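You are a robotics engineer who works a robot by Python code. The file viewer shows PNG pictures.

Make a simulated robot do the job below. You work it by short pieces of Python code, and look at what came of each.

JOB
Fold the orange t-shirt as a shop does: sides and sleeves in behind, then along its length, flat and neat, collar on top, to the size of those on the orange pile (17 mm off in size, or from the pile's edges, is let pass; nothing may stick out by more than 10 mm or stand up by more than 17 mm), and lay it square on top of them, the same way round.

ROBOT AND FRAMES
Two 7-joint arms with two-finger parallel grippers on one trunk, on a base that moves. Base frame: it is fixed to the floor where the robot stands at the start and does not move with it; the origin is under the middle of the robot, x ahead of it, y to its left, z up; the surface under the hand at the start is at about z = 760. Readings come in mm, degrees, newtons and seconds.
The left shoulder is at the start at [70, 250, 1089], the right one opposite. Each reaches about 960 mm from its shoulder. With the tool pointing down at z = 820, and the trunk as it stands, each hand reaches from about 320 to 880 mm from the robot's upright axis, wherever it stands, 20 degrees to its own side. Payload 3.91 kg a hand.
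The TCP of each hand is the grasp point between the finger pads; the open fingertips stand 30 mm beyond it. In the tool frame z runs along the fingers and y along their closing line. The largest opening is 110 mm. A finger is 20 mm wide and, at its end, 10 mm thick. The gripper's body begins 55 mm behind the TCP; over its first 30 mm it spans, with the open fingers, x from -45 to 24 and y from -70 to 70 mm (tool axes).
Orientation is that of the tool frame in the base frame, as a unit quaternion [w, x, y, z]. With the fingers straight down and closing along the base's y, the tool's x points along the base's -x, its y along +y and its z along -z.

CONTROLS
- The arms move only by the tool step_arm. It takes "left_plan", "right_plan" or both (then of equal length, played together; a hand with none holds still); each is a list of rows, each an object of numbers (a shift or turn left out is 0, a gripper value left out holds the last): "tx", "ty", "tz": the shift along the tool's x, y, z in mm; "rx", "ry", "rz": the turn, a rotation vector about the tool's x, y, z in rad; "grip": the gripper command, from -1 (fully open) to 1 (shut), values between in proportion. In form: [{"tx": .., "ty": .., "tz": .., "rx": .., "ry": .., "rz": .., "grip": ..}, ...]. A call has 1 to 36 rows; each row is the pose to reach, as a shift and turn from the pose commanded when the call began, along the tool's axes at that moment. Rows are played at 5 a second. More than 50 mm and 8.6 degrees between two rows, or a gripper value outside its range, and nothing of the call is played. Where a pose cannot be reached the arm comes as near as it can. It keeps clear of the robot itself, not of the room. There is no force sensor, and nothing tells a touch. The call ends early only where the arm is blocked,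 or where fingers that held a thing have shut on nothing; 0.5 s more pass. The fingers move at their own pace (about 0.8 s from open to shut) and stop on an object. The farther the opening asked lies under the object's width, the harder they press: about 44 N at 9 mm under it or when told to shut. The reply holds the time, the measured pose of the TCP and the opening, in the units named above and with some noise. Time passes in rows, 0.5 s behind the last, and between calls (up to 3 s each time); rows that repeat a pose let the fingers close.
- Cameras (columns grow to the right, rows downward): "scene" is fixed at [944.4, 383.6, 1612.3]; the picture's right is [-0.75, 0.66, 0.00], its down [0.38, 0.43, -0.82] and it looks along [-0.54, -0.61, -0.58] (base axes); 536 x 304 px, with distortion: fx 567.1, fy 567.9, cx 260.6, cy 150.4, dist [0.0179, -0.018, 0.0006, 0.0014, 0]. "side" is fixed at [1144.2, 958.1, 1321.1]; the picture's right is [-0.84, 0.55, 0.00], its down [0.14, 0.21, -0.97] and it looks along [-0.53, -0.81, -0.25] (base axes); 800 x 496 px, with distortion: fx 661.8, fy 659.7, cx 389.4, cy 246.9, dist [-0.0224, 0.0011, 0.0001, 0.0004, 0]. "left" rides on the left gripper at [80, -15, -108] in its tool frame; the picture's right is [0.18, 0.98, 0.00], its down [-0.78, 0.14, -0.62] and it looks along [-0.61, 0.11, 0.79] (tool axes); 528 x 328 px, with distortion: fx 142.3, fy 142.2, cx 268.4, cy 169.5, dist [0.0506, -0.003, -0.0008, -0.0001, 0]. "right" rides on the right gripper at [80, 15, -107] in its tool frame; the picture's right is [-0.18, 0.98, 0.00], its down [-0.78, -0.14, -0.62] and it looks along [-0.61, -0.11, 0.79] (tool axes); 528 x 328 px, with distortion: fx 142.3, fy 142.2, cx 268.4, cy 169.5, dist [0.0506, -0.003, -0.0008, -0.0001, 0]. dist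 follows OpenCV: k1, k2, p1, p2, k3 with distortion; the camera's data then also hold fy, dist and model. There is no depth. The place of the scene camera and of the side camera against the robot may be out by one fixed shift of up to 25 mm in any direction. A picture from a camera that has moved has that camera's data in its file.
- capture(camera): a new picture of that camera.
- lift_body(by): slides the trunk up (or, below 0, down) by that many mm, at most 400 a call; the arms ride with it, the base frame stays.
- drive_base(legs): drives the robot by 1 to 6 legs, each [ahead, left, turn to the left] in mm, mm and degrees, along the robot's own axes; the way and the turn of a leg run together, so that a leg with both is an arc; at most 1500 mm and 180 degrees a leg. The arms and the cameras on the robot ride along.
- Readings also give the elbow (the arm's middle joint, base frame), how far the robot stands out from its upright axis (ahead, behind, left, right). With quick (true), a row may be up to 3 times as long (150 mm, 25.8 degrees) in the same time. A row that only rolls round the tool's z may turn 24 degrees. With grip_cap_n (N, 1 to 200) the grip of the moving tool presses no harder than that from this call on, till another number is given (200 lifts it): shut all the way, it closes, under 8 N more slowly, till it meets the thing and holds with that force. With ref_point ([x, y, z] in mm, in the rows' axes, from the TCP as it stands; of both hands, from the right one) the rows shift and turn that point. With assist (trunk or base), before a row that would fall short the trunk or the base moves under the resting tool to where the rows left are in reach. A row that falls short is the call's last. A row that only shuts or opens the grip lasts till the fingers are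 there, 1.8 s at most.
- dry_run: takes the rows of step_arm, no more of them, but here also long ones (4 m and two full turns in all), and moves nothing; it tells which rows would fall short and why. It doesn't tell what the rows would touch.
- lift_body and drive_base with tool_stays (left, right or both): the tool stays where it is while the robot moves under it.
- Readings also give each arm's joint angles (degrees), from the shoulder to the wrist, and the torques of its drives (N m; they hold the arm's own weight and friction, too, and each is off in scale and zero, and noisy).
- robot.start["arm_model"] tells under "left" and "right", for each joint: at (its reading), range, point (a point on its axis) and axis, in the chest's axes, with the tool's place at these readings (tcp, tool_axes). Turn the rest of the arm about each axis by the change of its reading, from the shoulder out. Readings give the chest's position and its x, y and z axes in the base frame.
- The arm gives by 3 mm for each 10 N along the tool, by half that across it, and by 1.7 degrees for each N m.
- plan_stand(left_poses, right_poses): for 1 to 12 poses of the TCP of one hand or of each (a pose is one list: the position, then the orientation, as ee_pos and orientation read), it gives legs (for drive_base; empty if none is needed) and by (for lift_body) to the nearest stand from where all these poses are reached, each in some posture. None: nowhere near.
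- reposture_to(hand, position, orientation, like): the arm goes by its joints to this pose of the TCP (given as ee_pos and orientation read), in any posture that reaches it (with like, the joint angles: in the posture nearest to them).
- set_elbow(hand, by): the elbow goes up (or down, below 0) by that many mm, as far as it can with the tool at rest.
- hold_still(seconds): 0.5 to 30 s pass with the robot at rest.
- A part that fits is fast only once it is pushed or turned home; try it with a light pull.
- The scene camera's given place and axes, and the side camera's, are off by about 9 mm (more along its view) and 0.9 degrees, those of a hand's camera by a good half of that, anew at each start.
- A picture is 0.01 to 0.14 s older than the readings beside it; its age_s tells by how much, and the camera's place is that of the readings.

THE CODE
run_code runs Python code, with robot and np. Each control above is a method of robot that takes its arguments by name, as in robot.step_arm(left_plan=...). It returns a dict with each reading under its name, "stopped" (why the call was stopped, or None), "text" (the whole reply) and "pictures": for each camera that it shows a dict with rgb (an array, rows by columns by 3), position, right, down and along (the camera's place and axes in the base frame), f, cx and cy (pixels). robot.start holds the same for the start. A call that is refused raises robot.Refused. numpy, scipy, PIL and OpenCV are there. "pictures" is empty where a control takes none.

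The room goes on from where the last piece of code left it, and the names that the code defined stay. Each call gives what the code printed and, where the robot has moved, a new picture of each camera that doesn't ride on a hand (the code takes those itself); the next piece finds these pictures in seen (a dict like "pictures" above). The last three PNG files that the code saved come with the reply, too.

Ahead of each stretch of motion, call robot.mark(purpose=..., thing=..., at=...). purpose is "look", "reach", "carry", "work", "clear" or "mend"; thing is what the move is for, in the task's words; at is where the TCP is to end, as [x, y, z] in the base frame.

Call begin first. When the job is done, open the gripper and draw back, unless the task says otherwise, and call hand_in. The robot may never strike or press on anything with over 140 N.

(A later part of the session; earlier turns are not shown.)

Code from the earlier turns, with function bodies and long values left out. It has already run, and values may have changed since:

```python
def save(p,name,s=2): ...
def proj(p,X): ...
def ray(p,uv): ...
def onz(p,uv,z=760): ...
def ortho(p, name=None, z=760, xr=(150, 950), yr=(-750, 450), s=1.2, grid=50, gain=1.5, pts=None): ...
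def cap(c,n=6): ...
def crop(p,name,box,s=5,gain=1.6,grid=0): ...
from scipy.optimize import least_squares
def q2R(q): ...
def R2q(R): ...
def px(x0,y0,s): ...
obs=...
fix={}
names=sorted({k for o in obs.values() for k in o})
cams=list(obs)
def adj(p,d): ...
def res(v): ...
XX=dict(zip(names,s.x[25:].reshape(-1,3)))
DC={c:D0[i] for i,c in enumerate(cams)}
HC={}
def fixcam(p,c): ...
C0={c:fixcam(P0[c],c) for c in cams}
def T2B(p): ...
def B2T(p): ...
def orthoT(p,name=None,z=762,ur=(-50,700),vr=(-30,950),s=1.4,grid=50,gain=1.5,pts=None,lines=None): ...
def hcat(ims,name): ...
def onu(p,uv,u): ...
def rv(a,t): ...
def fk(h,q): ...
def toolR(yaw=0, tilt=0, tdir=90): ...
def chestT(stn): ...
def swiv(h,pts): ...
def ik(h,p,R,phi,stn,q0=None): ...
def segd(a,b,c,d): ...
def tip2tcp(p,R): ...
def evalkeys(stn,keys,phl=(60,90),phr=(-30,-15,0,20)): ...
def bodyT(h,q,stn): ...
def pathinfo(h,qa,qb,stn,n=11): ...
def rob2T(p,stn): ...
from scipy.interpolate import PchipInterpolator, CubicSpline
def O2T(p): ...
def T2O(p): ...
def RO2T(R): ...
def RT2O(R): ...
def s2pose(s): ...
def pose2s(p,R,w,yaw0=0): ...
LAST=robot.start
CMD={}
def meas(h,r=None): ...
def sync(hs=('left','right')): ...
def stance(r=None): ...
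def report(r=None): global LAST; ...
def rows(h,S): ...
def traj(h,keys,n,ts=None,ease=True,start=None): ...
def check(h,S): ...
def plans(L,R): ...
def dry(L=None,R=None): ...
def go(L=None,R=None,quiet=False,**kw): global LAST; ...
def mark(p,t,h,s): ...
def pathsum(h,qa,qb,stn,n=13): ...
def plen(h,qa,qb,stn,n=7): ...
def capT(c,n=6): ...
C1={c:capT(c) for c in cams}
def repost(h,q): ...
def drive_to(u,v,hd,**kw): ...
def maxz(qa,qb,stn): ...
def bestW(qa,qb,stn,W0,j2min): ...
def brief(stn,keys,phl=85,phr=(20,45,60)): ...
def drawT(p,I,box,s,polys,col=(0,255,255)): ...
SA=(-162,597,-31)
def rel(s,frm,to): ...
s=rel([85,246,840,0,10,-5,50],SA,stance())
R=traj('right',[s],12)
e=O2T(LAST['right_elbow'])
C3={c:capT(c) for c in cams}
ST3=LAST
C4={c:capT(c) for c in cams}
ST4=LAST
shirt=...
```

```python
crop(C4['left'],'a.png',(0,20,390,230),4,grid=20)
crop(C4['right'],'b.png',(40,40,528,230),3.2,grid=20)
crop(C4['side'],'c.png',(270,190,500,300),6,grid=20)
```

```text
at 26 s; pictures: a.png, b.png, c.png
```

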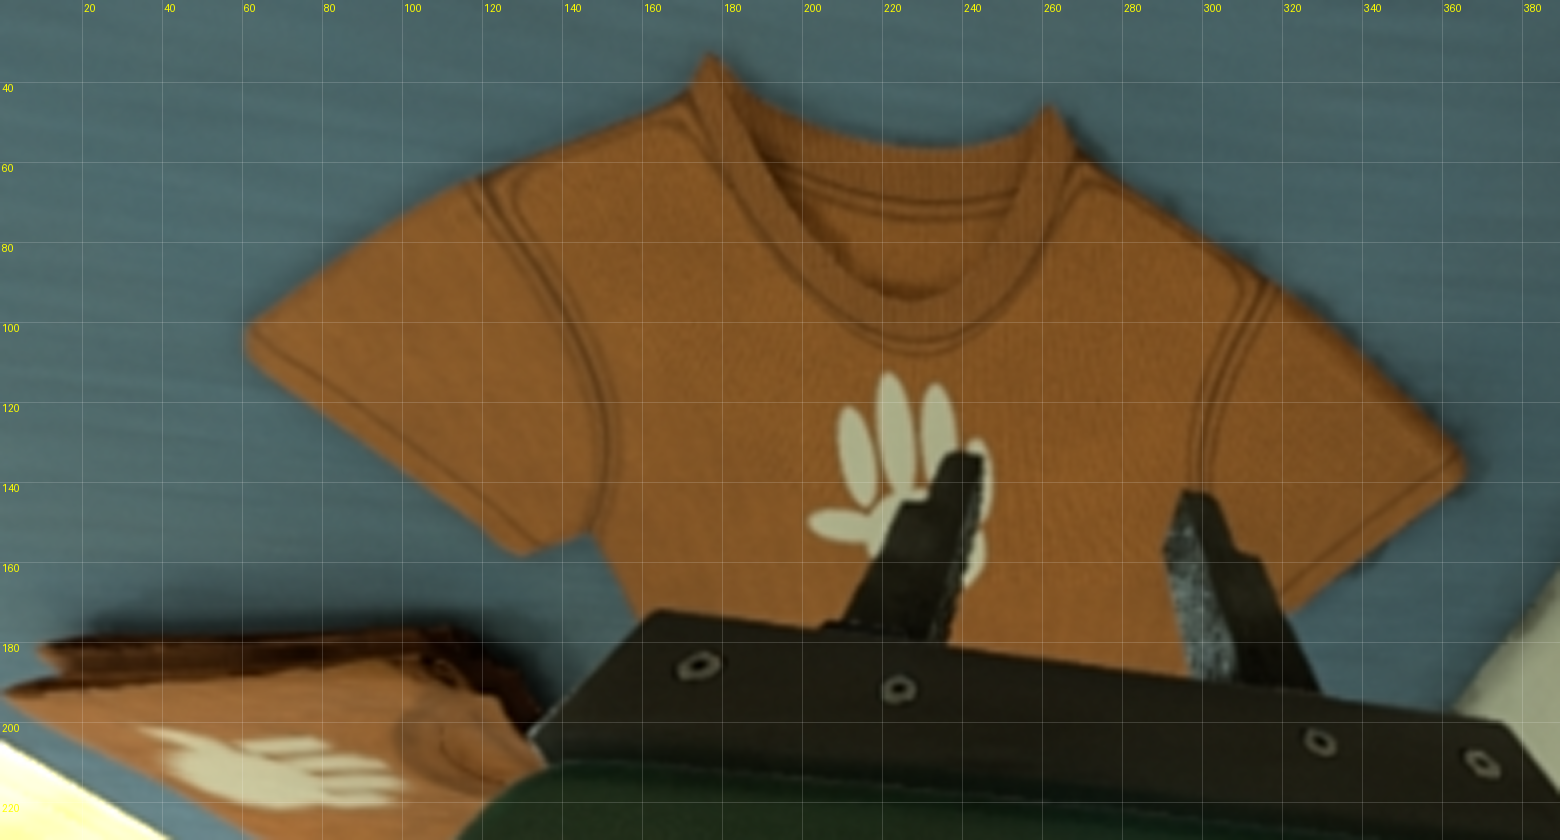

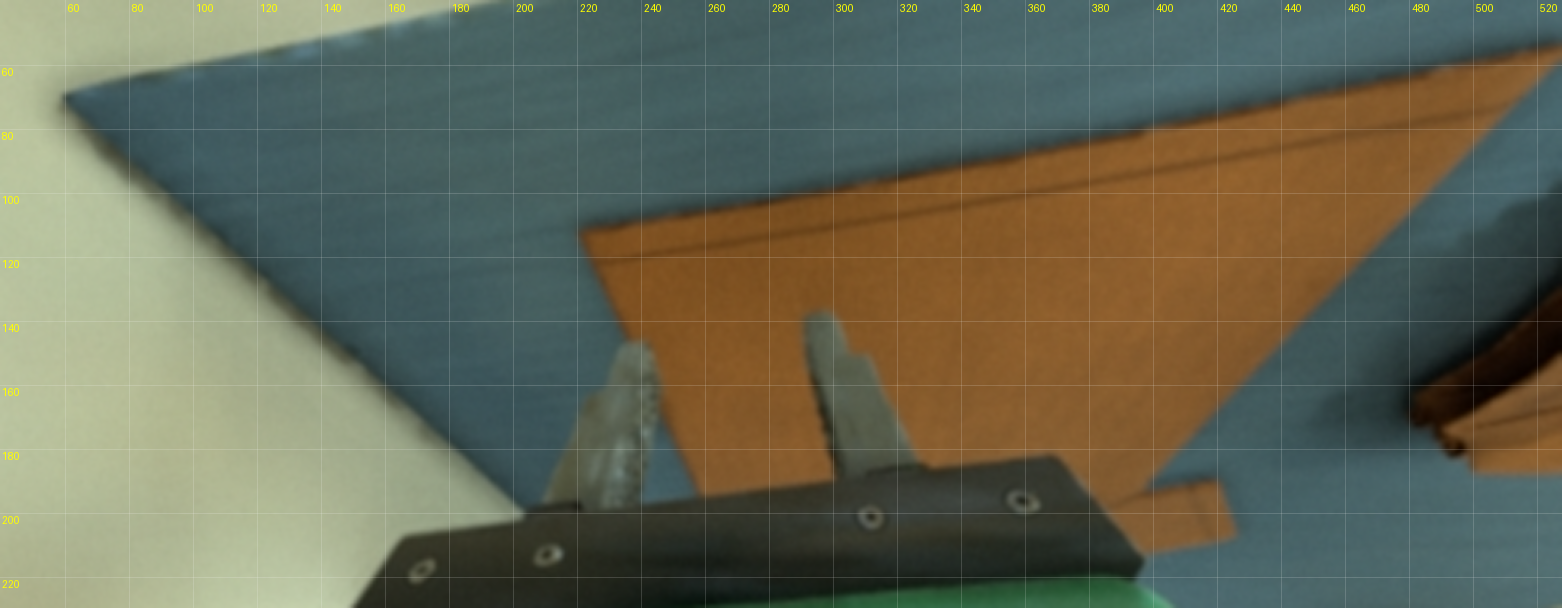

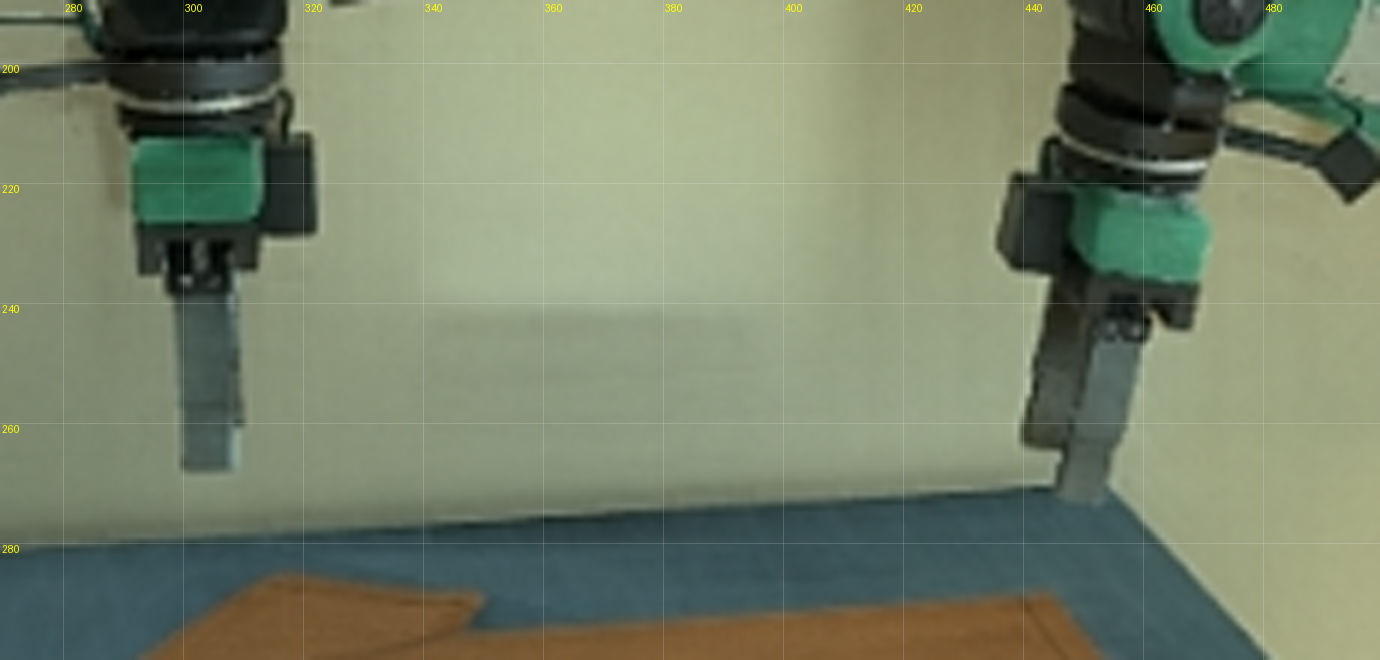

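```python
l4=px(0,20,4); r4=px(40,40,3.2); s4=px(270,190,6); t3=px(0,0,3)
views=[('side',C0['side'],None,dict(obs['side'])),('scene',C0['scene'],None,dict(obs['scene'])),('left',C0['left'],0,dict(obs['left'])),('right',C0['right'],0,dict(obs['right'])),
('right',C1['right'],0,{'Rst':t3(526,70),'Rc':t3(868,398),'Lc':t3(1008,428),'Lst':t3(1425,322),'Lsb':t3(1545,99),'Lap':t3(1437,120),'mf':t3(1018,282),'Tfr':t3(478,492),'Tfl':t3(1392,645)}),
('left',C1['left'],0,{'Tnl':t3(122,460),'Tfr':t3(1284,757)}),
('right',C3['right'],3,{'Lap':t3(585,375),'Lsb':t3(651,402),'mf':t3(127,287),'Lc':t3(280,445),'pB':t3(1436,388),'pct':t3(792,372),'pC':t3(795,457),'pthumb':t3(1020,535),'pmid':t3(997,405),'pcn':t3(978,110)}),
('left',C4['left'],4,{'Lc':l4(710,52),'Rc':l4(1048,102),'Lst':l4(243,342),'Lsb':l4(522,557),'Lap':l4(593,533),'Rst':l4(1468,468),'mf':l4(887,372),'pthumb':l4(138,729),'pmid':l4(390,765),'pA':l4(2,692)}),
('right',C4['right'],4,{'Tnr':r4(62,96),'Rh':r4(580,230),'Lsb':r4(1220,481),'Lst':r4(1238,536),'Lap':r4(1143,490)})]
views[1][3]['Rh']=(319.0,177.3); del views[1][3]['Rh']
sc1=onz(C1['scene'],[(0,0)])
tipobs={'left':[(l4(963,452),51,-1),(l4(1197,492),51,1),(t3(633,381),110,-1),(t3(975,440),110,1)],'right':[(r4(636,342),51,-1),(r4(820,311),51,1),(t3(640,452),110,-1),(t3(978,397),110,1)]}
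XX['pcn']=T2B([135,556,788]); nm2=sorted({k for v in views for k in v[3]})
def drift(d,st_):
    c=np.r_[st_['robot x, y, heading'][:2],0]; R=rv([0,0,1],d[2]); return R,c-R@c+[d[0],d[1],0]
def movecam(p,R,t):
    q=dict(p); q['position']=R@p['position']+t
    for k in('right','down','along'): q[k]=R@p[k]
    return q
def camB(p): return np.stack([p['right'],p['down'],p['along']],1)
NV=len(views)
def unpack(v):
    return dict(zip(cams,v[:24].reshape(4,6))),v[24],{3:v[25:28],4:v[28:31]},v[31:31+6*NV].reshape(NV,6),dict(zip(nm2,v[31+6*NV:].reshape(-1,3)))
STs={3:ST3,4:ST4}
def vcam(i,E,dr,A):
    c,p,s_,o=views[i]
    if s_ is None: return adj(p,E[c])
    B=camB(p); q=adj(p,np.r_[B@E[c][:3]+A[i,:3],B@E[c][3:]+A[i,3:]])
    return movecam(q,*drift(dr[s_],STs[s_])) if s_ else q
def res2(v,show=False):
    E,zt,dr,A,X=unpack(v); o=[]
    for i,(c,p,s_,ob) in enumerate(views):
        q=vcam(i,E,dr,A)
        for n,uv in ob.items():
            e=proj(q,X[n])-uv; o+=list(e/(2 if n[0]=='p' else .8))
            if show and np.abs(e).max()>1.2: print(i,c,n,e)
        o+=list(A[i,:3]/2)+list(A[i,3:]/np.radians(.25))
    for c in cams:
        tot=E[c]+(np.r_[HC[c][0],HC[c][1]] if c in HC else DC[c])
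        o+=list(tot[:3]/(4 if c in HC else 14))+list(tot[3:]/np.radians(.45 if c in HC else .7))
    for h in HC:
        p=C4[h]; B=camB(p); q=adj(p,np.r_[B@E[h][:3],B@E[h][3:]]); R=q2R(ST4[h+'_orientation'])
        for uv,w,sg in tipobs[h]:
            e=proj(q,np.array(ST4[h+'_ee_pos'])+R@[9,sg*(w/2+4),30])-uv; o+=list(e/1.2)
            if show: print('tip',h,e)
    R4,t4=drift(dr[4],ST4)
    for h,uv,sg,i in(('left',s4(207,469),-1,7),('right',s4(1080,502),1,8)):
        P=R4@(np.array(ST4[h+'_ee_pos'])+A[i,:3]+q2R(ST4[h+'_orientation'])@[0,sg*33,30])+t4; e=proj(vcam(0,E,dr,A),P)-uv; o+=list(e/.8)
        if show: print('side tip',h,e)
    for n in nm2:
        if n in fix: o+=list((X[n]-fix[n]-A[2 if n[1]=='L' else 3,:3])/1.)
        elif n[0]=='T': o.append((X[n][2]-zt)/.5)
        elif n[0]!='p': o.append((X[n][2]-zt-4)/2)
    for k in dr: o+=[dr[k][0]/10,dr[k][1]/10,dr[k][2]/.03]
    o.append((zt-760)/4)
    return np.array(o)
s=least_squares(res2,np.r_[np.zeros(24),758,np.zeros(6+6*NV),np.ravel([XX[n] for n in nm2])],loss='soft_l1',x_scale='jac')
E,zt,dr,A,X2=unpack(s.x); res2(s.x,True); print(s.cost,zt,{k:(d[:2],np.degrees(d[2])) for k,d in dr.items()})
print(A[:,:3]); print({c:(E[c][:3],np.degrees(E[c][3:])*10) for c in cams})
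for n in nm2: print(n,B2T(X2[n]))
```

```text
0 side pmid [ 1.4 -0.1]
3 right Rst [ 0.3 -1.3]
4 right Lst [-1.4  1.3]
7 left Lst [-0.2  2.6]
tip left [ 1.4 -0.2]
tip left [-1.6 -0.9]
tip left [1.1 0.6]
tip left [-1.1 -0.4]
tip right [ 1.1 -0.3]
tip right [-1.8  0.5]
tip right [ 0.5 -0. ]
tip right [-2.3  0.4]
side tip left [ 0.3 -0.1]
side tip right [ 0.2 -0.2]
38.34751805612565 758.155815791016 {3: (array([0.7, 4.1]), np.float64(-0.47910956617328726)), 4: (array([-0.2, -0.8]), np.float64(-0.6770995121503424))}
[[ 0.  -0.  -0. ]
 [-0.  -0.   0. ]
 [ 0.5 -0.5  0.8]
 [ 1.   0.5 -1.9]
 [-1.3  0.6 -2.7]
 [-0.3 -0.6 -0.6]
 [ 0.   0.2  3.7]
 [-0.8 -0.9  0.5]
 [ 0.8  0.8  0.9]]
{'side': (array([ 0.8,  2.2, -1.7]), array([-0.5,  0.1,  0.7])), 'left': (array([3.4, 3.8, 3.8]), array([2.2, 2.7, 1.1])), 'right': (array([-1.3,  3.2,  2.4]), array([-0.2,  2.9,  0.3])), 'scene': (array([ 1.7, -1.3,  6.6]), array([ 2.5, -2.1, -0.6]))}
Lap [334.8 509.7 760.3]
Lc [525.1 395.5 760.9]
Lh [ 73.5 508.  762.2]
Lsb [320.9 545.3 763.3]
Lst [410.5 603.3 762.2]
Rap [336.7 173.1 761.6]
Rc [525.8 286.5 761.5]
Rh [ 72.7 176.4 762.6]
Rsb [321.5 135.4 764.4]
Rst [413.2  78.8 762.6]
Tfl [679.3 924.4 758.2]
Tfr [680.9  -1.5 758.1]
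Tnl [ -1.2 921.  758.1]
Tnr [  1.4   3.2 758.1]
fL+ [264.7 688.9 971.4]
fL- [312.8 578.3 971.1]
fR+ [ 382.4  139.3 1056.1]
fR- [ 430.4   29.1 1056.3]
mf [435.5 350.1 763.2]
pA [229.9 798.4 792.3]
pB [ 62.3 767.1 794.1]
pC [269.8 609.9 795.6]
pD [ 98.9 585.5 800.7]
pcn [145.5 531.9 906.4]
pct [237.4 578.6 788.7]
pmid [181.9 655.5 795.1]
pthumb [216.1 741.9 802.6]
at 26 s; pictures: none, as the robot has not moved
```

```python
for c in cams:
    if c in HC: HC[c]=(HC[c][0]+E[c][:3],HC[c][1]+E[c][3:])
    else: DC[c]=DC[c]+E[c]
RD,TD=drift(dr[4],ST4); sync(); report()
PILE={k:B2T(X2[k]) for k in X2 if k[0]=='p'}
VC=vcam(6,E,dr,A); VL0=vcam(2,E,dr,A); VL4=vcam(7,E,dr,A)
L=traj('left',[[482,252,820,-181,0,0,50],[487,249.5,774,-180,0,0,50]],9,ts=[.55,1]); R=traj('right',[[87,249,805,0,3,-1,50],[87,249.5,774,0,0,0,50]],9,ts=[.55,1])
dry(L,R)
```

```text
t 25.7 stopped None stance [-163.6  595.1  -31.  1267.6]
left tip [ 443.9  271.4  880.6 -184.8   -0.     0.2   51. ] cmd [ 443.9  271.4  880.6 -184.8   -0.     0.2   50. ] 
   q [ 76.8  12.2 -93.4  65.3  80.7 -79.1 -99.7] elb [ 390.3  633.6 1177. ] phi 89 tq [20.4 -0.5  6.5  3.4 -0.4 -0.2  0. ]
right tip [ 85.8 244.8 839.3  -0.3  10.2  -5.1  51. ] cmd [ 85.8 244.8 839.3  -0.3  10.2  -5.1  50. ] 
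   q [   9.5   33.8  -40.6  131.6   24.8 -104.4   23.1] elb [-276.4  126.5  935.1] phi 41 tq [10.9  4.6  2.4 10.   0.3  0.1  0. ]
[(np.float64(17.6), np.float64(0.9)), (np.float64(9.2), np.float64(2.0))] every row is in reach
at 26 s; pictures: scene, side
```

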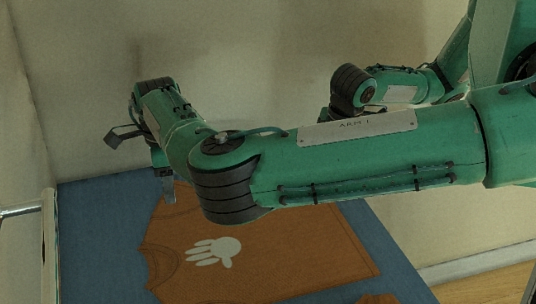

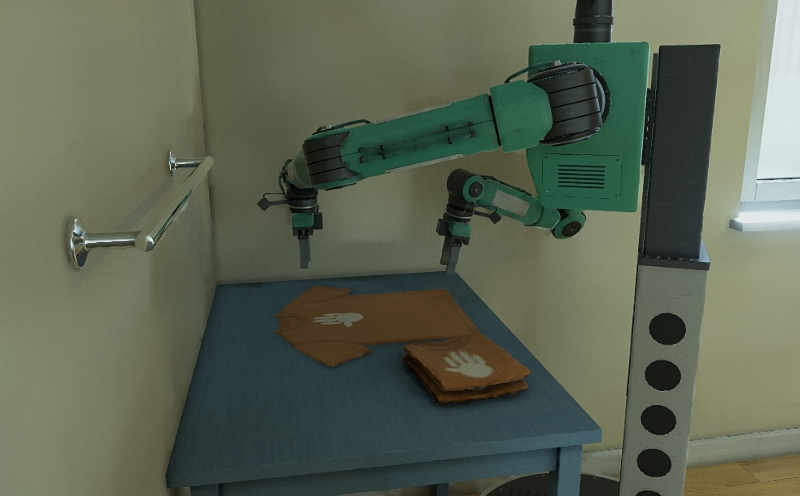

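```python
def pair(P,w=0,yl=-180,yr=0):
    # rows of [cu,cv,z,alpha,lean,span]
    L=[];R=[]
    for cu,cv,z,al,ln,sp in P:
        a=np.radians(al); e=np.array([np.cos(a),np.sin(a)]); b=np.array([np.sin(a),-np.cos(a)])*ln
        L.append([cu+e[0]*sp/2,cv+e[1]*sp/2,z,yl+al,b[0],b[1],w]); R.append([cu-e[0]*sp/2,cv-e[1]*sp/2,z,yr+al,b[0],b[1],w])
    return np.array(L),np.array(R)
def ptraj(K,n,ts=None,ease=True):
    K=np.array(K,float); ts=np.linspace(0,1,len(K)) if ts is None else np.r_[0,ts]
    t=np.arange(1,n+1)/n
    if ease: t=0.45*t+0.55*(3*t*t-2*t**3)
    return PchipInterpolator(ts,K)(t)
def simarm(h,S,phi,stn=None):
    stn=stn or stance(); q=np.array(LAST[h+'_joint angles'])
    for s in S:
        p,R=s2pose(s); q,ok,Pp=ik(h,p,R,phi,stn,q); g=bodyT(h,q,stn)[3]
        print(h[0],s[:6].round(),'ok' if ok else 'NO',q.round(),'elb',Pp[3].round(),'wr',Pp[5].round(),'d',round(np.linalg.norm(Pp[5]-Pp[1])),'gminv',round(g[:,1].min()),'gmaxu',round(g[:,0].max()))
K=[[287,249.5,758,0,0,400],[295,270,840,3,8,402],[360,330,980,32,28,402],[470,345,1100,70,40,402],[555,325,1135,90,40,402]]
Pl=ptraj(K,8); K2=[[555,325,1135,90,40,402],[500,323,1085,90,38,402],[330,322,925,90,35,402],[150,320,770,90,30,402]]
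Pd=ptraj(K2,6)
La,Ra=pair(np.r_[[K[0]],Pl,Pd])
simarm('right',Ra,41); simarm('left',La,89)
dry(La,Ra)
```

```text
r [ 87. 250. 758.   0.   0.  -0.] ok [  10.   31.  -43.  116.   30. -101.   19.] elb [-263.  139.  927.] wr [ 87. 249. 978.] d 441 gminv 179 gmaxu 132
r [ 87. 251. 778.   0.   0.  -1.] ok [  12.   31.  -44.  119.   30. -104.   21.] elb [-255.  134.  929.] wr [ 87. 257. 998.] d 427 gminv 183 gmaxu 133
r [ 91. 257. 819.   2.   0.  -6.] ok [  16.   30.  -47.  123.   29. -111.   24.] elb [-230.  125.  934.] wr [  91.  279. 1038.] d 401 gminv 192 gmaxu 139
r [112. 256. 888.  10.   3. -14.] NO [  27.   31.  -55.  129.   30. -115.   23.] elb [-184.   89.  964.] wr [  92.  300. 1094.] d 370 gminv 191 gmaxu 162
r [190. 223. 980.  32.  15. -24.] NO [  37.   28.  -52.  129.   23. -115.   -5.] elb [-127.   78.  989.] wr [ 120.  293. 1163.] d 370 gminv 165 gmaxu 236
r [ 320.  173. 1066.   57.   32.  -20.] ok [  46.   19.  -42.  115.   21. -108.  -41.] elb [ -47.   94. 1018.] wr [ 207.  246. 1240.] d 450 gminv 126 gmaxu 369
r [ 438.  150. 1111.   75.   39.  -10.] ok [ 57.  16. -40.  94.  32. -91. -62.] elb [   9.   91. 1073.] wr [ 301.  186. 1279.] d 556 gminv 75 gmaxu 489
r [ 514.  135. 1130.   85.   40.   -3.] ok [ 66.  11. -41.  75.  40. -82. -77.] elb [  51.  103. 1121.] wr [ 373.  146. 1299.] d 637 gminv 46 gmaxu 565
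r [ 555.  124. 1135.   90.   40.   -0.] ok [ 71.   7. -41.  61.  44. -76. -86.] elb [  76.  116. 1152.] wr [ 414.  124. 1304.] d 683 gminv 29 gmaxu 605
r [ 546.  123. 1127.   90.   39.   -0.] ok [ 69.   8. -41.  63.  44. -77. -86.] elb [  69.  112. 1144.] wr [ 407.  123. 1297.] d 676 gminv 28 gmaxu 596
r [ 510.  122. 1094.   90.   38.   -0.] ok [ 64.  12. -41.  72.  43. -79. -84.] elb [  40.   98. 1108.] wr [ 374.  122. 1267.] d 645 gminv 27 gmaxu 561
r [ 426.  122. 1015.   90.   37.   -0.] ok [ 50.  20. -38.  89.  41. -81. -82.] elb [ -39.   82. 1036.] wr [ 295.  121. 1192.] d 577 gminv 26 gmaxu 479
r [309. 121. 906.  90.  35.  -0.] ok [ 29.  29. -32. 104.  37. -77. -84.] elb [-165.   93.  965.] wr [ 184.  121. 1087.] d 506 gminv 26 gmaxu 362
r [214. 120. 823.  90.  32.  -0.] ok [ 11.  32. -24. 110.  34. -72. -89.] elb [-265.  128.  934.] wr [  97.  120. 1010.] d 475 gminv 25 gmaxu 269
r [150. 119. 770.  90.  30.  -0.] ok [ -1.  32. -17. 111.  33. -68. -96.] elb [-326.  163.  924.] wr [ 40. 119. 961.] d 469 gminv 24 gmaxu 206
l [ 487.  250.  758. -180.    0.   -0.] ok [  68.   -3.  -96.   29.   83.  -68. -115.] elb [ 322.  552. 1116.] wr [487. 249. 978.] d 756 gminv 179 gmaxu 582
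l [ 488.  254.  778. -180.    0.   -1.] ok [  69.    2.  -95.   37.   82.  -69. -111.] elb [ 344.  576. 1126.] wr [488. 259. 998.] d 743 gminv 186 gmaxu 584
l [ 493.  271.  819. -178.    0.   -6.] ok [  72.   11.  -94.   52.   82.  -68. -104.] elb [ 379.  629. 1145.] wr [ 492.  292. 1038.] d 708 gminv 206 gmaxu 589
l [ 508.  326.  888. -170.    3.  -14.] ok [ 75.  27. -92.  75.  80. -64. -90.] elb [ 414.  733. 1176.] wr [ 498.  380. 1100.] d 637 gminv 262 gmaxu 601
l [ 530.  437.  980. -148.   15.  -24.] ok [ 78.  50. -88. 101.  68. -59. -62.] elb [ 407.  886. 1212.] wr [ 476.  524. 1174.] d 523 gminv 383 gmaxu 591
l [ 538.  511. 1066. -123.   32.  -20.] ok [ 84.  60. -87. 116.  54. -68. -29.] elb [ 384.  952. 1247.] wr [ 425.  584. 1240.] d 443 gminv 472 gmaxu 586
l [ 541.  538. 1111. -105.   39.  -10.] ok [ 90.  59. -88. 119.  52. -82. -12.] elb [ 388.  945. 1269.] wr [ 404.  574. 1279.] d 427 gminv 495 gmaxu 591
l [ 547.  536. 1130.  -95.   40.   -3.] ok [ 92.  55. -88. 116.  53. -91.  -4.] elb [ 400.  917. 1280.] wr [ 406.  547. 1299.] d 443 gminv 491 gmaxu 597
l [ 555.  526. 1135.  -90.   40.   -0.] ok [ 93.  52. -88. 113.  53. -94.  -0.] elb [ 407.  896. 1282.] wr [ 414.  526. 1304.] d 461 gminv 481 gmaxu 605
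l [ 546.  525. 1127.  -90.   39.   -0.] ok [ 92.  51. -88. 114.  53. -94.   1.] elb [ 408.  895. 1279.] wr [ 407.  525. 1297.] d 456 gminv 480 gmaxu 596
l [ 510.  524. 1094.  -90.   38.   -0.] ok [ 88.  51. -89. 119.  51. -96.   6.] elb [ 408.  893. 1262.] wr [ 374.  524. 1267.] d 428 gminv 479 gmaxu 561
l [ 426.  524. 1015.  -90.   37.   -0.] ok [  80.   48.  -92.  128.   44. -100.   19.] elb [ 410.  875. 1218.] wr [ 295.  523. 1192.] d 375 gminv 478 gmaxu 479
l [309. 523. 906. -90.  35.  -0.] ok [  71.   37. -106.  133.   34. -104.   40.] elb [ 409.  809. 1155.] wr [ 184.  523. 1087.] d 347 gminv 478 gmaxu 362
l [214. 522. 823. -90.  32.  -0.] ok [  67.   23. -121.  129.   31. -103.   58.] elb [ 392.  722. 1113.] wr [  97.  522. 1010.] d 368 gminv 477 gmaxu 269
l [150. 521. 770. -90.  30.  -0.] ok [  65.   12. -130.  124.   32. -100.   71.] elb [ 362.  652. 1088.] wr [ 40. 521. 961.] d 398 gminv 476 gmaxu 206
[(np.float64(159.7), np.float64(26.9)), (np.float64(159.7), np.float64(26.9))] every row is in reach
at 26 s; pictures: scene, side
```

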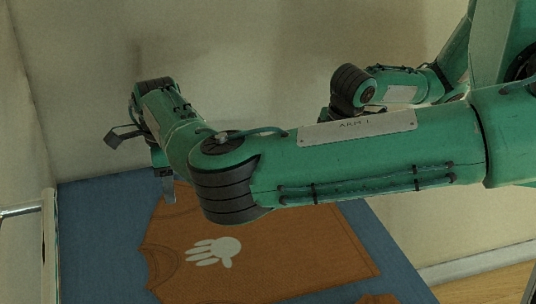

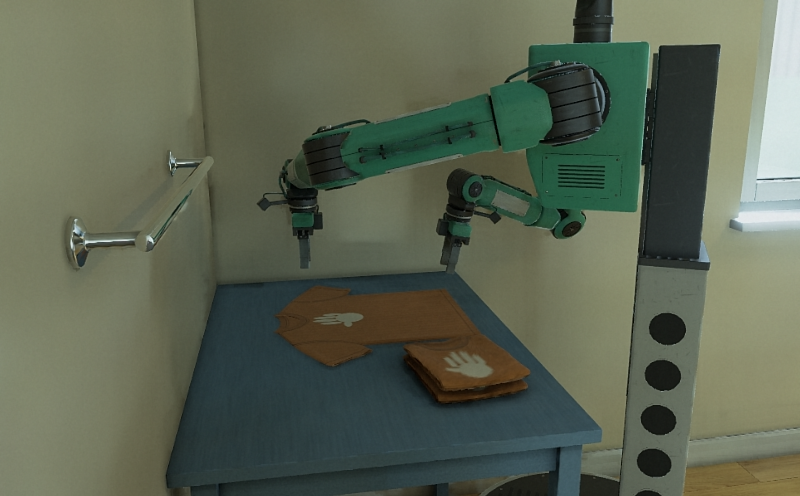

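```python
K=[[287,249.5,758,0,0,400],[305,258,820,8,12,402],[355,278,890,30,28,402],[425,298,965,52,38,402],[495,315,1050,73,42,402],[555,325,1135,90,42,402]]
Pl=ptraj(K,10)
La,Ra=pair(np.r_[[K[0]],Pl,Pd])
simarm('right',Ra,25); print(La[:11,:3].round())
```

```text
r [ 87. 250. 758.   0.   0.  -0.] ok [   2.   20.  -30.  116.   19. -107.    6.] elb [-272.  218.  891.] wr [ 87. 249. 978.] d 441 gminv 179 gmaxu 132
r [ 89. 247. 776.   1.   0.  -3.] ok [   3.   20.  -32.  118.   17. -110.    6.] elb [-264.  214.  891.] wr [ 89. 259. 996.] d 429 gminv 181 gmaxu 135
r [ 98. 237. 803.   5.   1.  -8.] ok [   6.   20.  -33.  121.   12. -114.    3.] elb [-247.  209.  892.] wr [  95.  270. 1021.] d 417 gminv 173 gmaxu 148
r [118. 219. 838.  12.   3. -16.] NO [   9.   19.  -35.  123.    6. -115.   -6.] elb [-229.  202.  895.] wr [ 100.  277. 1047.] d 405 gminv 155 gmaxu 170
r [168. 184. 880.  27.  12. -23.] ok [  14.   17.  -34.  122.   -2. -113.  -25.] elb [-192.  196.  899.] wr [ 124.  271. 1078.] d 410 gminv 128 gmaxu 220
r [237. 156. 927.  41.  22. -26.] ok [  20.   15.  -32.  118.   -2. -106.  -41.] elb [-150.  186.  910.] wr [ 156.  248. 1109.] d 430 gminv 109 gmaxu 280
r [319. 136. 976.  55.  32. -22.] ok [ 29.  13. -29. 111.   4. -97. -55.] elb [-94. 171. 935.] wr [ 206.  215. 1147.] d 472 gminv 95 gmaxu 366
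r [ 401.  125. 1027.   68.   38.  -16.] ok [ 39.  10. -28.  99.  13. -90. -68.] elb [-35. 155. 976.] wr [ 265.  180. 1191.] d 529 gminv 64 gmaxu 449
r [ 469.  122. 1072.   78.   41.   -9.] ok [ 50.   7. -27.  86.  22. -86. -78.] elb [  20.  148. 1027.] wr [ 325.  153. 1236.] d 590 gminv 44 gmaxu 519
r [ 521.  122. 1109.   85.   42.   -3.] ok [ 59.   4. -27.  73.  28. -83. -87.] elb [  60.  148. 1077.] wr [ 375.  134. 1273.] d 642 gminv 33 gmaxu 570
r [ 555.  124. 1135.   90.   42.   -0.] ok [ 65.   2. -27.  63.  32. -80. -93.] elb [  86.  153. 1117.] wr [ 408.  124. 1298.] d 677 gminv 29 gmaxu 603
r [ 546.  123. 1127.   90.   39.   -0.] ok [ 65.   2. -27.  63.  32. -83. -93.] elb [  85.  152. 1116.] wr [ 407.  123. 1297.] d 676 gminv 28 gmaxu 596
r [ 510.  122. 1094.   90.   38.   -0.] ok [ 58.   5. -27.  72.  32. -85. -92.] elb [  57.  144. 1076.] wr [ 374.  122. 1267.] d 645 gminv 27 gmaxu 561
r [ 426.  122. 1015.   90.   37.   -0.] ok [ 44.  11. -25.  89.  31. -88. -91.] elb [-20. 138. 998.] wr [ 295.  121. 1192.] d 577 gminv 26 gmaxu 479
r [309. 121. 906.  90.  35.  -0.] ok [ 23.  18. -19. 104.  30. -85. -95.] elb [-146.  160.  924.] wr [ 184.  121. 1087.] d 506 gminv 26 gmaxu 362
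r [214. 120. 823.  90.  32.  -0.] ok [   6.   20.  -12.  110.   29.  -79. -101.] elb [-246.  200.  896.] wr [  97.  120. 1010.] d 475 gminv 25 gmaxu 269
r [150. 119. 770.  90.  30.  -0.] ok [  -4.   19.   -6.  111.   28.  -75. -108.] elb [-304.  238.  890.] wr [ 40. 119. 961.] d 469 gminv 24 gmaxu 206
[[ 487.  250.  758.]
 [ 490.  255.  776.]
 [ 498.  272.  803.]
 [ 511.  306.  838.]
 [ 526.  366.  880.]
 [ 540.  420.  927.]
 [ 550.  465.  976.]
 [ 553.  497. 1027.]
 [ 554.  515. 1072.]
 [ 554.  523. 1109.]
 [ 555.  526. 1135.]]
at 26 s; pictures: none, as the robot has not moved
```

```python
L=traj('left',[[482,252,820,-181,0,0,50],[487,249.5,772,-180,0,0,50]],9,ts=[.55,1]); R=traj('right',[[87,249,805,0,3,-1,50],[87,249.5,772,0,0,0,50]],9,ts=[.55,1])
mark('reach','orange t-shirt, right fold line at shoulder and hem','right',[87,249.5,760,0,0,0,50])
go(L,R)
r=robot.set_elbow(hand='right',by=-36); report(r)
C5={c:capT(c) for c in cams}
hcat([orthoT(C5['left'],ur=(400,580),vr=(130,400),s=3,grid=20,pts=[CMD['left']]),orthoT(C5['right'],ur=(0,180),vr=(130,400),s=3,grid=20,pts=[CMD['right']])],'a.png')
hcat([crop(C5['left'],None,(120,20,400,220),3),crop(C5['right'],None,(120,20,400,220),3)],'b.png')
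```

```text
t 27.8 stopped None stance [-163.7  595.1  -30.9 1267.6]
left tip [ 487.5  250.2  771.1 -180.2   -0.2    0.2   51. ] cmd [ 487.   249.5  772.  -180.     0.     0.    50. ] 
   q [  68.1   -0.2  -92.    34.4   78.8  -71.1 -112.6] elb [ 334.7  567.  1118. ] phi 85 tq [21.1 -2.8  3.2  3.  -0.4 -0.1  0.1]
right tip [ 87.1 249.9 772.6   0.   -0.    0.2  51. ] cmd [ 87.  249.5 772.    0.   -0.   -0.   50. ] 
   q [  10.    30.7  -41.6  119.    30.4 -103.3   19.5] elb [-262.3  139.6  925.2] phi 40 tq [11.9  3.9  2.5 10.6  0.4  0.   0.1]
t 28.9 stopped None stance [-163.7  595.1  -30.9 1267.5]
left tip [ 487.7  250.3  771.4 -180.2   -0.2    0.2   51. ] cmd [ 487.   249.5  772.  -180.     0.     0.    50. ] 
   q [  68.1   -0.2  -92.    34.4   78.8  -71.1 -112.6] elb [ 334.7  567.  1118. ] phi 85 tq [21.5 -2.3  3.   3.2 -0.4 -0.2  0. ]
right tip [ 87.4 250.4 772.6   0.2  -0.1  -0.   51. ] cmd [ 87.  249.5 772.    0.   -0.   -0.   50. ] 
   q [   1.7   20.   -29.4  119.    19.2 -109.3    6.2] elb [-268.8  220.3  889. ] phi 24 tq [10.2  2.5  0.9 11.4  0.3  0.   0.1]
at 29 s; pictures: scene, side, a.png, b.png
```

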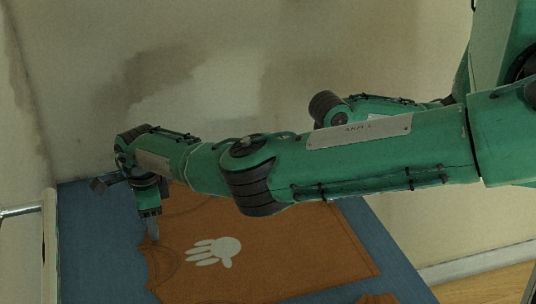

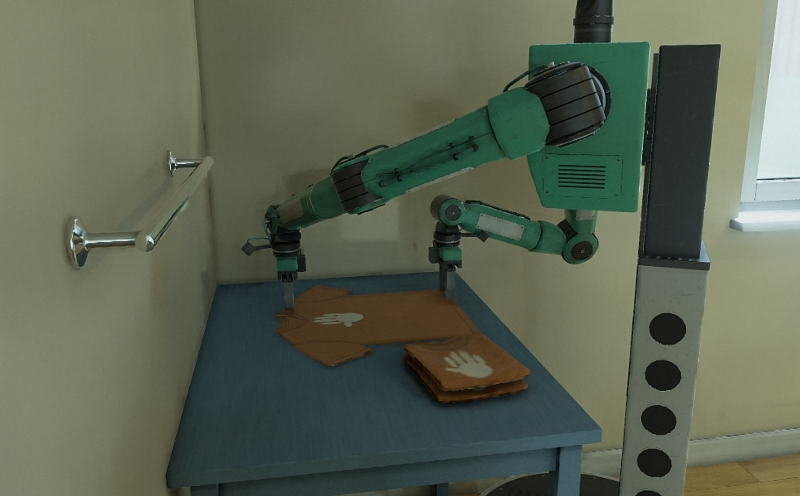

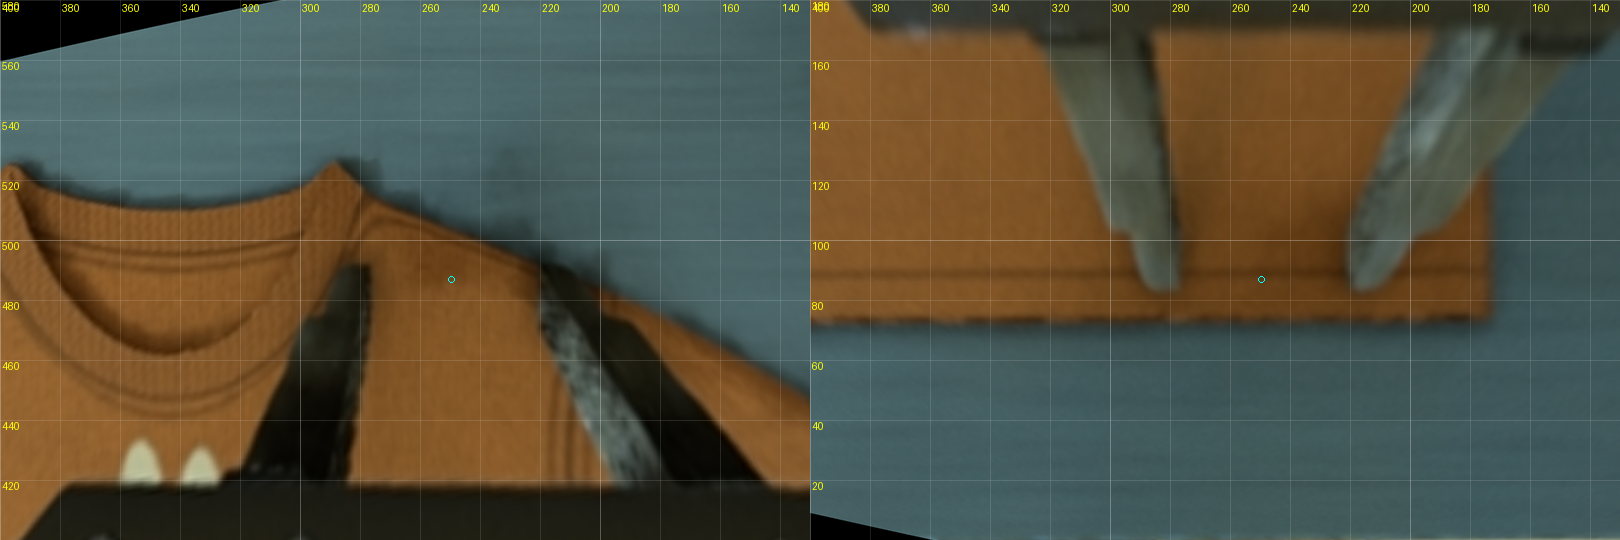

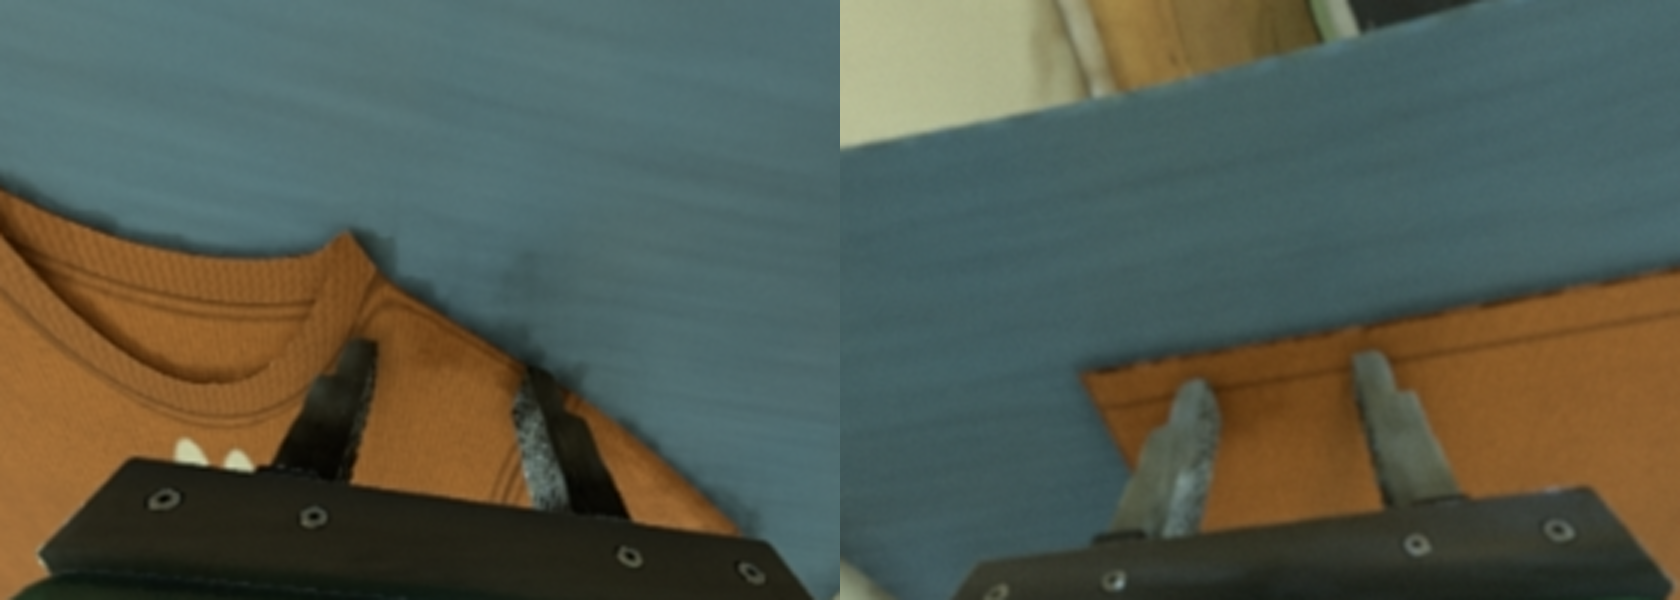

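```python
def avg(n=6):
    rs=[robot.capture(camera='left') for _ in range(n)]
    if 'left_joint torques' not in rs[0]: print(rs[0].keys()); return None
    return {h:(np.mean([meas(h,r) for r in rs],0),np.mean([r[h+'_joint torques'] for r in rs],0)) for h in('left','right')}
def force(h,tq0,tq1):
    q=LAST[h+'_joint angles']; p,R,pts,axs=fk(h,q); tip=p+30*R[:,2]
    J=np.array([np.cross(axs[i],tip-pts[i])/1000 for i in range(7)])
    f=-np.linalg.lstsq(J,np.array(tq1)-tq0,rcond=None)[0]
    return chestT(stance())[1]@f
A0=avg(); print(A0)
TQ0={h:np.array(LAST[h+'_joint torques']) if A0 is None else A0[h][1] for h in('left','right')}
L=traj('left',[[484,249.3,759,-180,0,0,50]],4); R=traj('right',[[87,249,759,0,0,0,50]],4)
go(L,R)
A1=avg()
for h in('left','right'): print(h,A1 and A1[h][0],force(h,TQ0[h],LAST[h+'_joint torques'] if A1 is None else A1[h][1]))
```

```text
dict_keys(['stopped', 'text', 'taken', 'pictures'])
None
t 30.5 stopped None stance [-163.7  595.1  -30.9 1267.6]
left tip [ 485.5  249.7  763.2 -180.2   -0.1   -0.1   50.8] cmd [ 484.   249.3  759.  -180.     0.     0.    50. ] 
   q [  67.3   -1.   -91.8   32.7   78.4  -70.2 -113.4] elb [ 329.7  562.9 1112.9] phi 85 tq [16.3 -1.9  1.5  2.5 -0.3 -0.1  0.1]
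right tip [ 87.5 249.8 761.5   0.2   0.   -0.1  49.9] cmd [ 87. 249. 759.   0.   0.   0.  50.] 
   q [   1.4   20.2  -29.6  117.5   18.9 -107.4    5.9] elb [-271.8  220.3  890. ] phi 25 tq [9.  2.2 0.9 8.6 0.3 0.1 0. ]
dict_keys(['stopped', 'text', 'taken', 'pictures'])
left None [-0.2  0.4  8.1]
right None [-2.9  0.6  8.2]
at 30 s; pictures: scene, side
```

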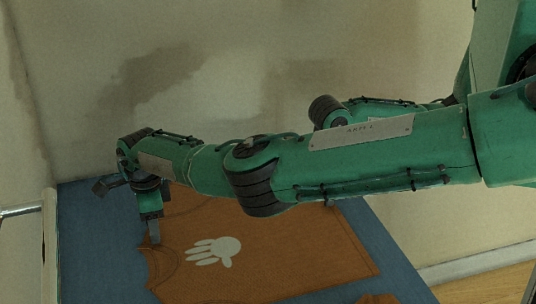

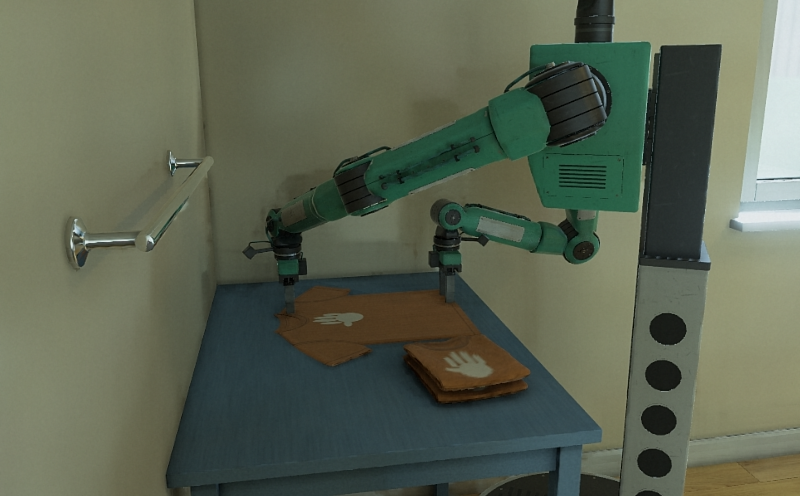

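```python
def closing(h,ws): return np.array([np.r_[CMD[h][:6],w] for w in ws])
ws=[45,40,35,30,25,20,15,8,0,0]
go(closing('left',ws),closing('right',ws))
def look(name='b.png',box=(120,20,400,220),s=3,n=4):
    global C
    C={c:capT(c,n) for c in cams}
    hcat([crop(C['left'],None,box,s),crop(C['right'],None,box,s)],name)
look()
crop(C['side'],'c.png',(240,230,560,420),4.5)
```

```text
t 42.9 stopped None stance [-163.7  595.1  -30.9 1267.5]
left tip [ 484.5  250.3  762.9 -180.2    0.1   -0.1    4.1] cmd [ 484.   249.3  759.  -180.     0.     0.     0. ] 
   q [  67.3   -0.7  -91.8   33.5   78.1  -70.1 -112.8] elb [ 330.   565.3 1113. ] phi 85 tq [16.9 -2.9  2.2  2.7 -0.2 -0.1 -0. ]
right tip [ 87.3 249.7 761.6   0.    0.2  -0.2   3.5] cmd [ 87. 249. 759.   0.   0.   0.   0.] 
   q [   1.3   20.2  -29.6  117.7   18.8 -107.2    6. ] elb [-271.8  220.3  890. ] phi 25 tq [ 7.2  2.  -0.1  8.1  0.7  0.1 -0. ]
at 43 s; pictures: scene, side, b.png, c.png
```

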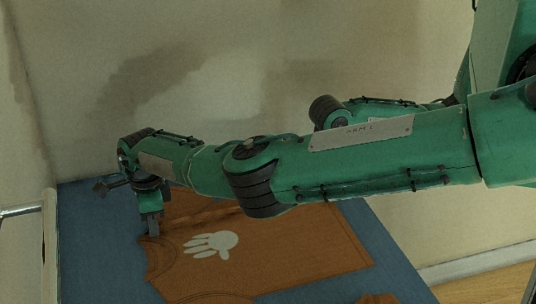

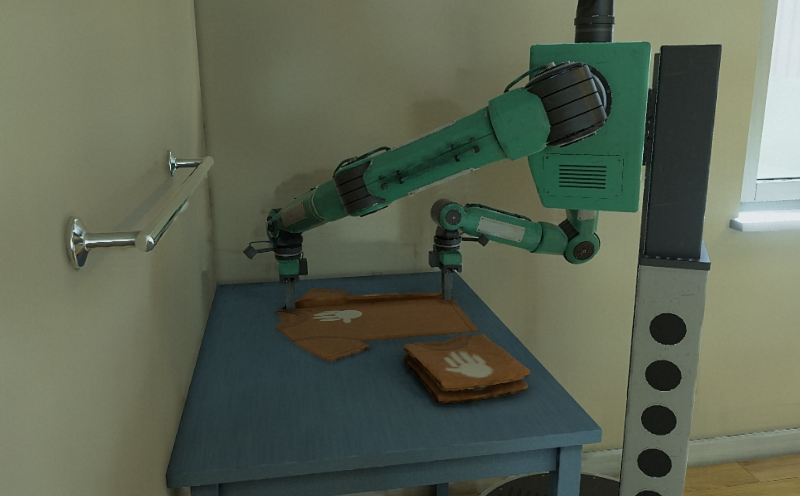

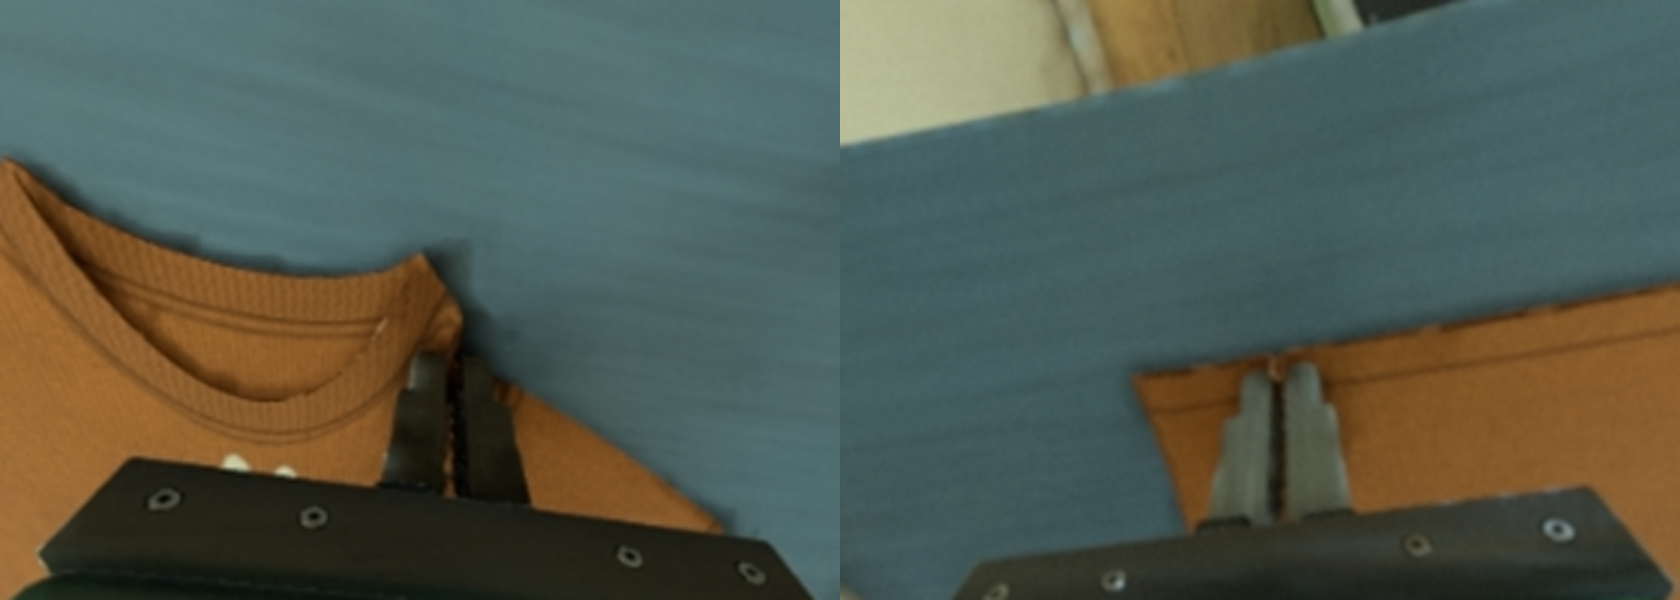

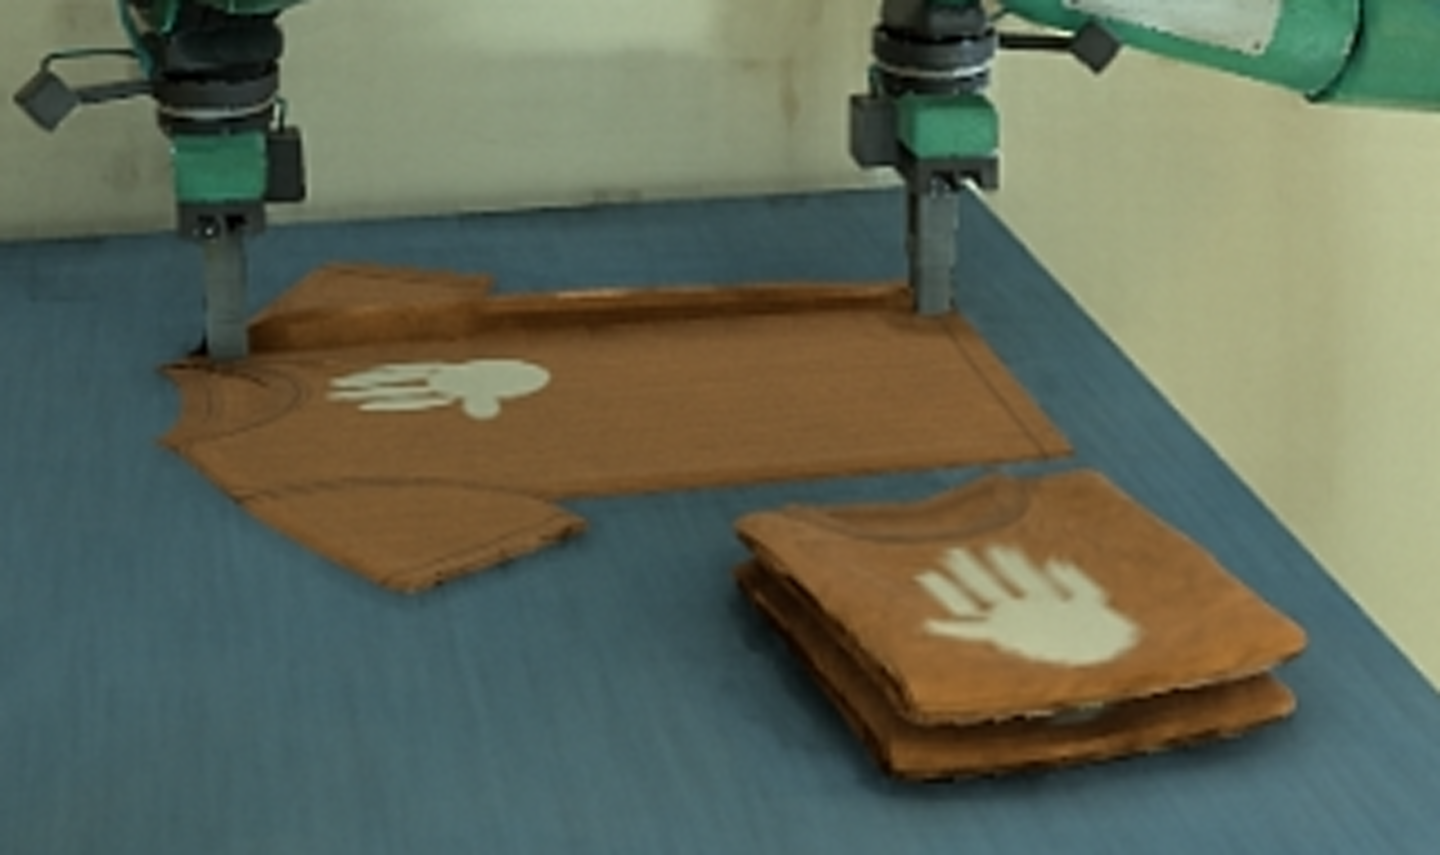

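```python
K=[[285.5,249.2,759,0,0,397],[302,262,815,7,16,399],[355,280,890,30,30,400],[425,298,965,52,38,400],[495,315,1050,73,42,400],[555,325,1135,90,42,400]]
Pl=ptraj(K,30); La,Ra=pair(Pl)
dry(La,Ra)
mark('work','orange t-shirt: lift by the first side fold and turn it over','right',Ra[-1])
go(La[:15],Ra[:15])
look(box=(60,0,470,260),s=2)
crop(C['side'],'c.png',(200,130,580,420),4)
```

```text
[(np.float64(27.3), np.float64(6.1)), (np.float64(31.9), np.float64(6.1))] every row is in reach
STOPPED time_s: 47.3
left_ee_pos: [643.7, -315.8, 941.8]
left_orientation: [0.287, 0.948, 0.132, 0.037]
left_width: 4.1
left_joint angles: [68.0, 46.0, -84.8, 98.6, 52.1, -54.1, -49.6]
left_joint torques: [16.24, 3.99, 6.76, 4.27, -0.53, 0.26, 0.03]
left_elbow: [697.9, 144.0, 1161.1]
right_ee_pos: [259.3, -421.1, 940.3]
right_orientation: [0.036, -0.126, 0.95, -0.283]
right_width: 3.5
right_joint angles: [33.6, 30.9, -53.2, 120.6, 13.7, -106.0, -13.8]
right_joint torques: [19.57, 2.46, 4.16, 7.4, -0.19, 0.22, -0.03]
right_elbow: [-116.1, -381.0, 982.0]
left joints allow a turn about the tool's z of: [160.0, -290.0]
right joints allow a turn about the tool's z of: [160.0, -220.0]
trunk travel left (down, up): [-703.0, 237.0]
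robot x, y, heading: [71.6, 104.6, -53.4]
stands out: [700.0, 290.0, 600.0, 520.0]
chest position: [76.9, 101.2, 1268.1]
chest axes: [[0.5991, -0.8007, -0.0032], [0.8007, 0.5991, -0.0008], [0.0025, -0.0021, 1.0]]
stopped in row 15 (right hand): the arm was blocked; the commanded pose is now the measured one
t 47.3 stopped stopped in row 15 (right hand): the arm was blocked; the commanded pose is now the measured one stance [-163.6  594.9  -30.9 1268.1]
left tip [ 536.1  412.6  916.8 -141.6   20.6  -26.6    4.1] cmd [ 539.4  420.6  926.9 -138.9   22.8  -26.1    0. ] 
   q [ 68.   46.  -84.8  98.6  52.1 -54.1 -49.6] elb [ 399.9  871.2 1161.1] phi 86 tq [16.2  4.   6.8  4.3 -0.5  0.3  0. ]
right tip [221.1 168.1 915.2  37.6  20.1 -26.4   3.5] cmd [238.1 157.5 926.9  41.1  22.8 -26.1   0. ] 
   q [  33.6   30.9  -53.2  120.6   13.7 -106.   -13.8] elb [-151.    74.4  982. ] phi 50 tq [19.6  2.5  4.2  7.4 -0.2  0.2 -0. ]
at 49 s; pictures: scene, side, b.png, c.png
```

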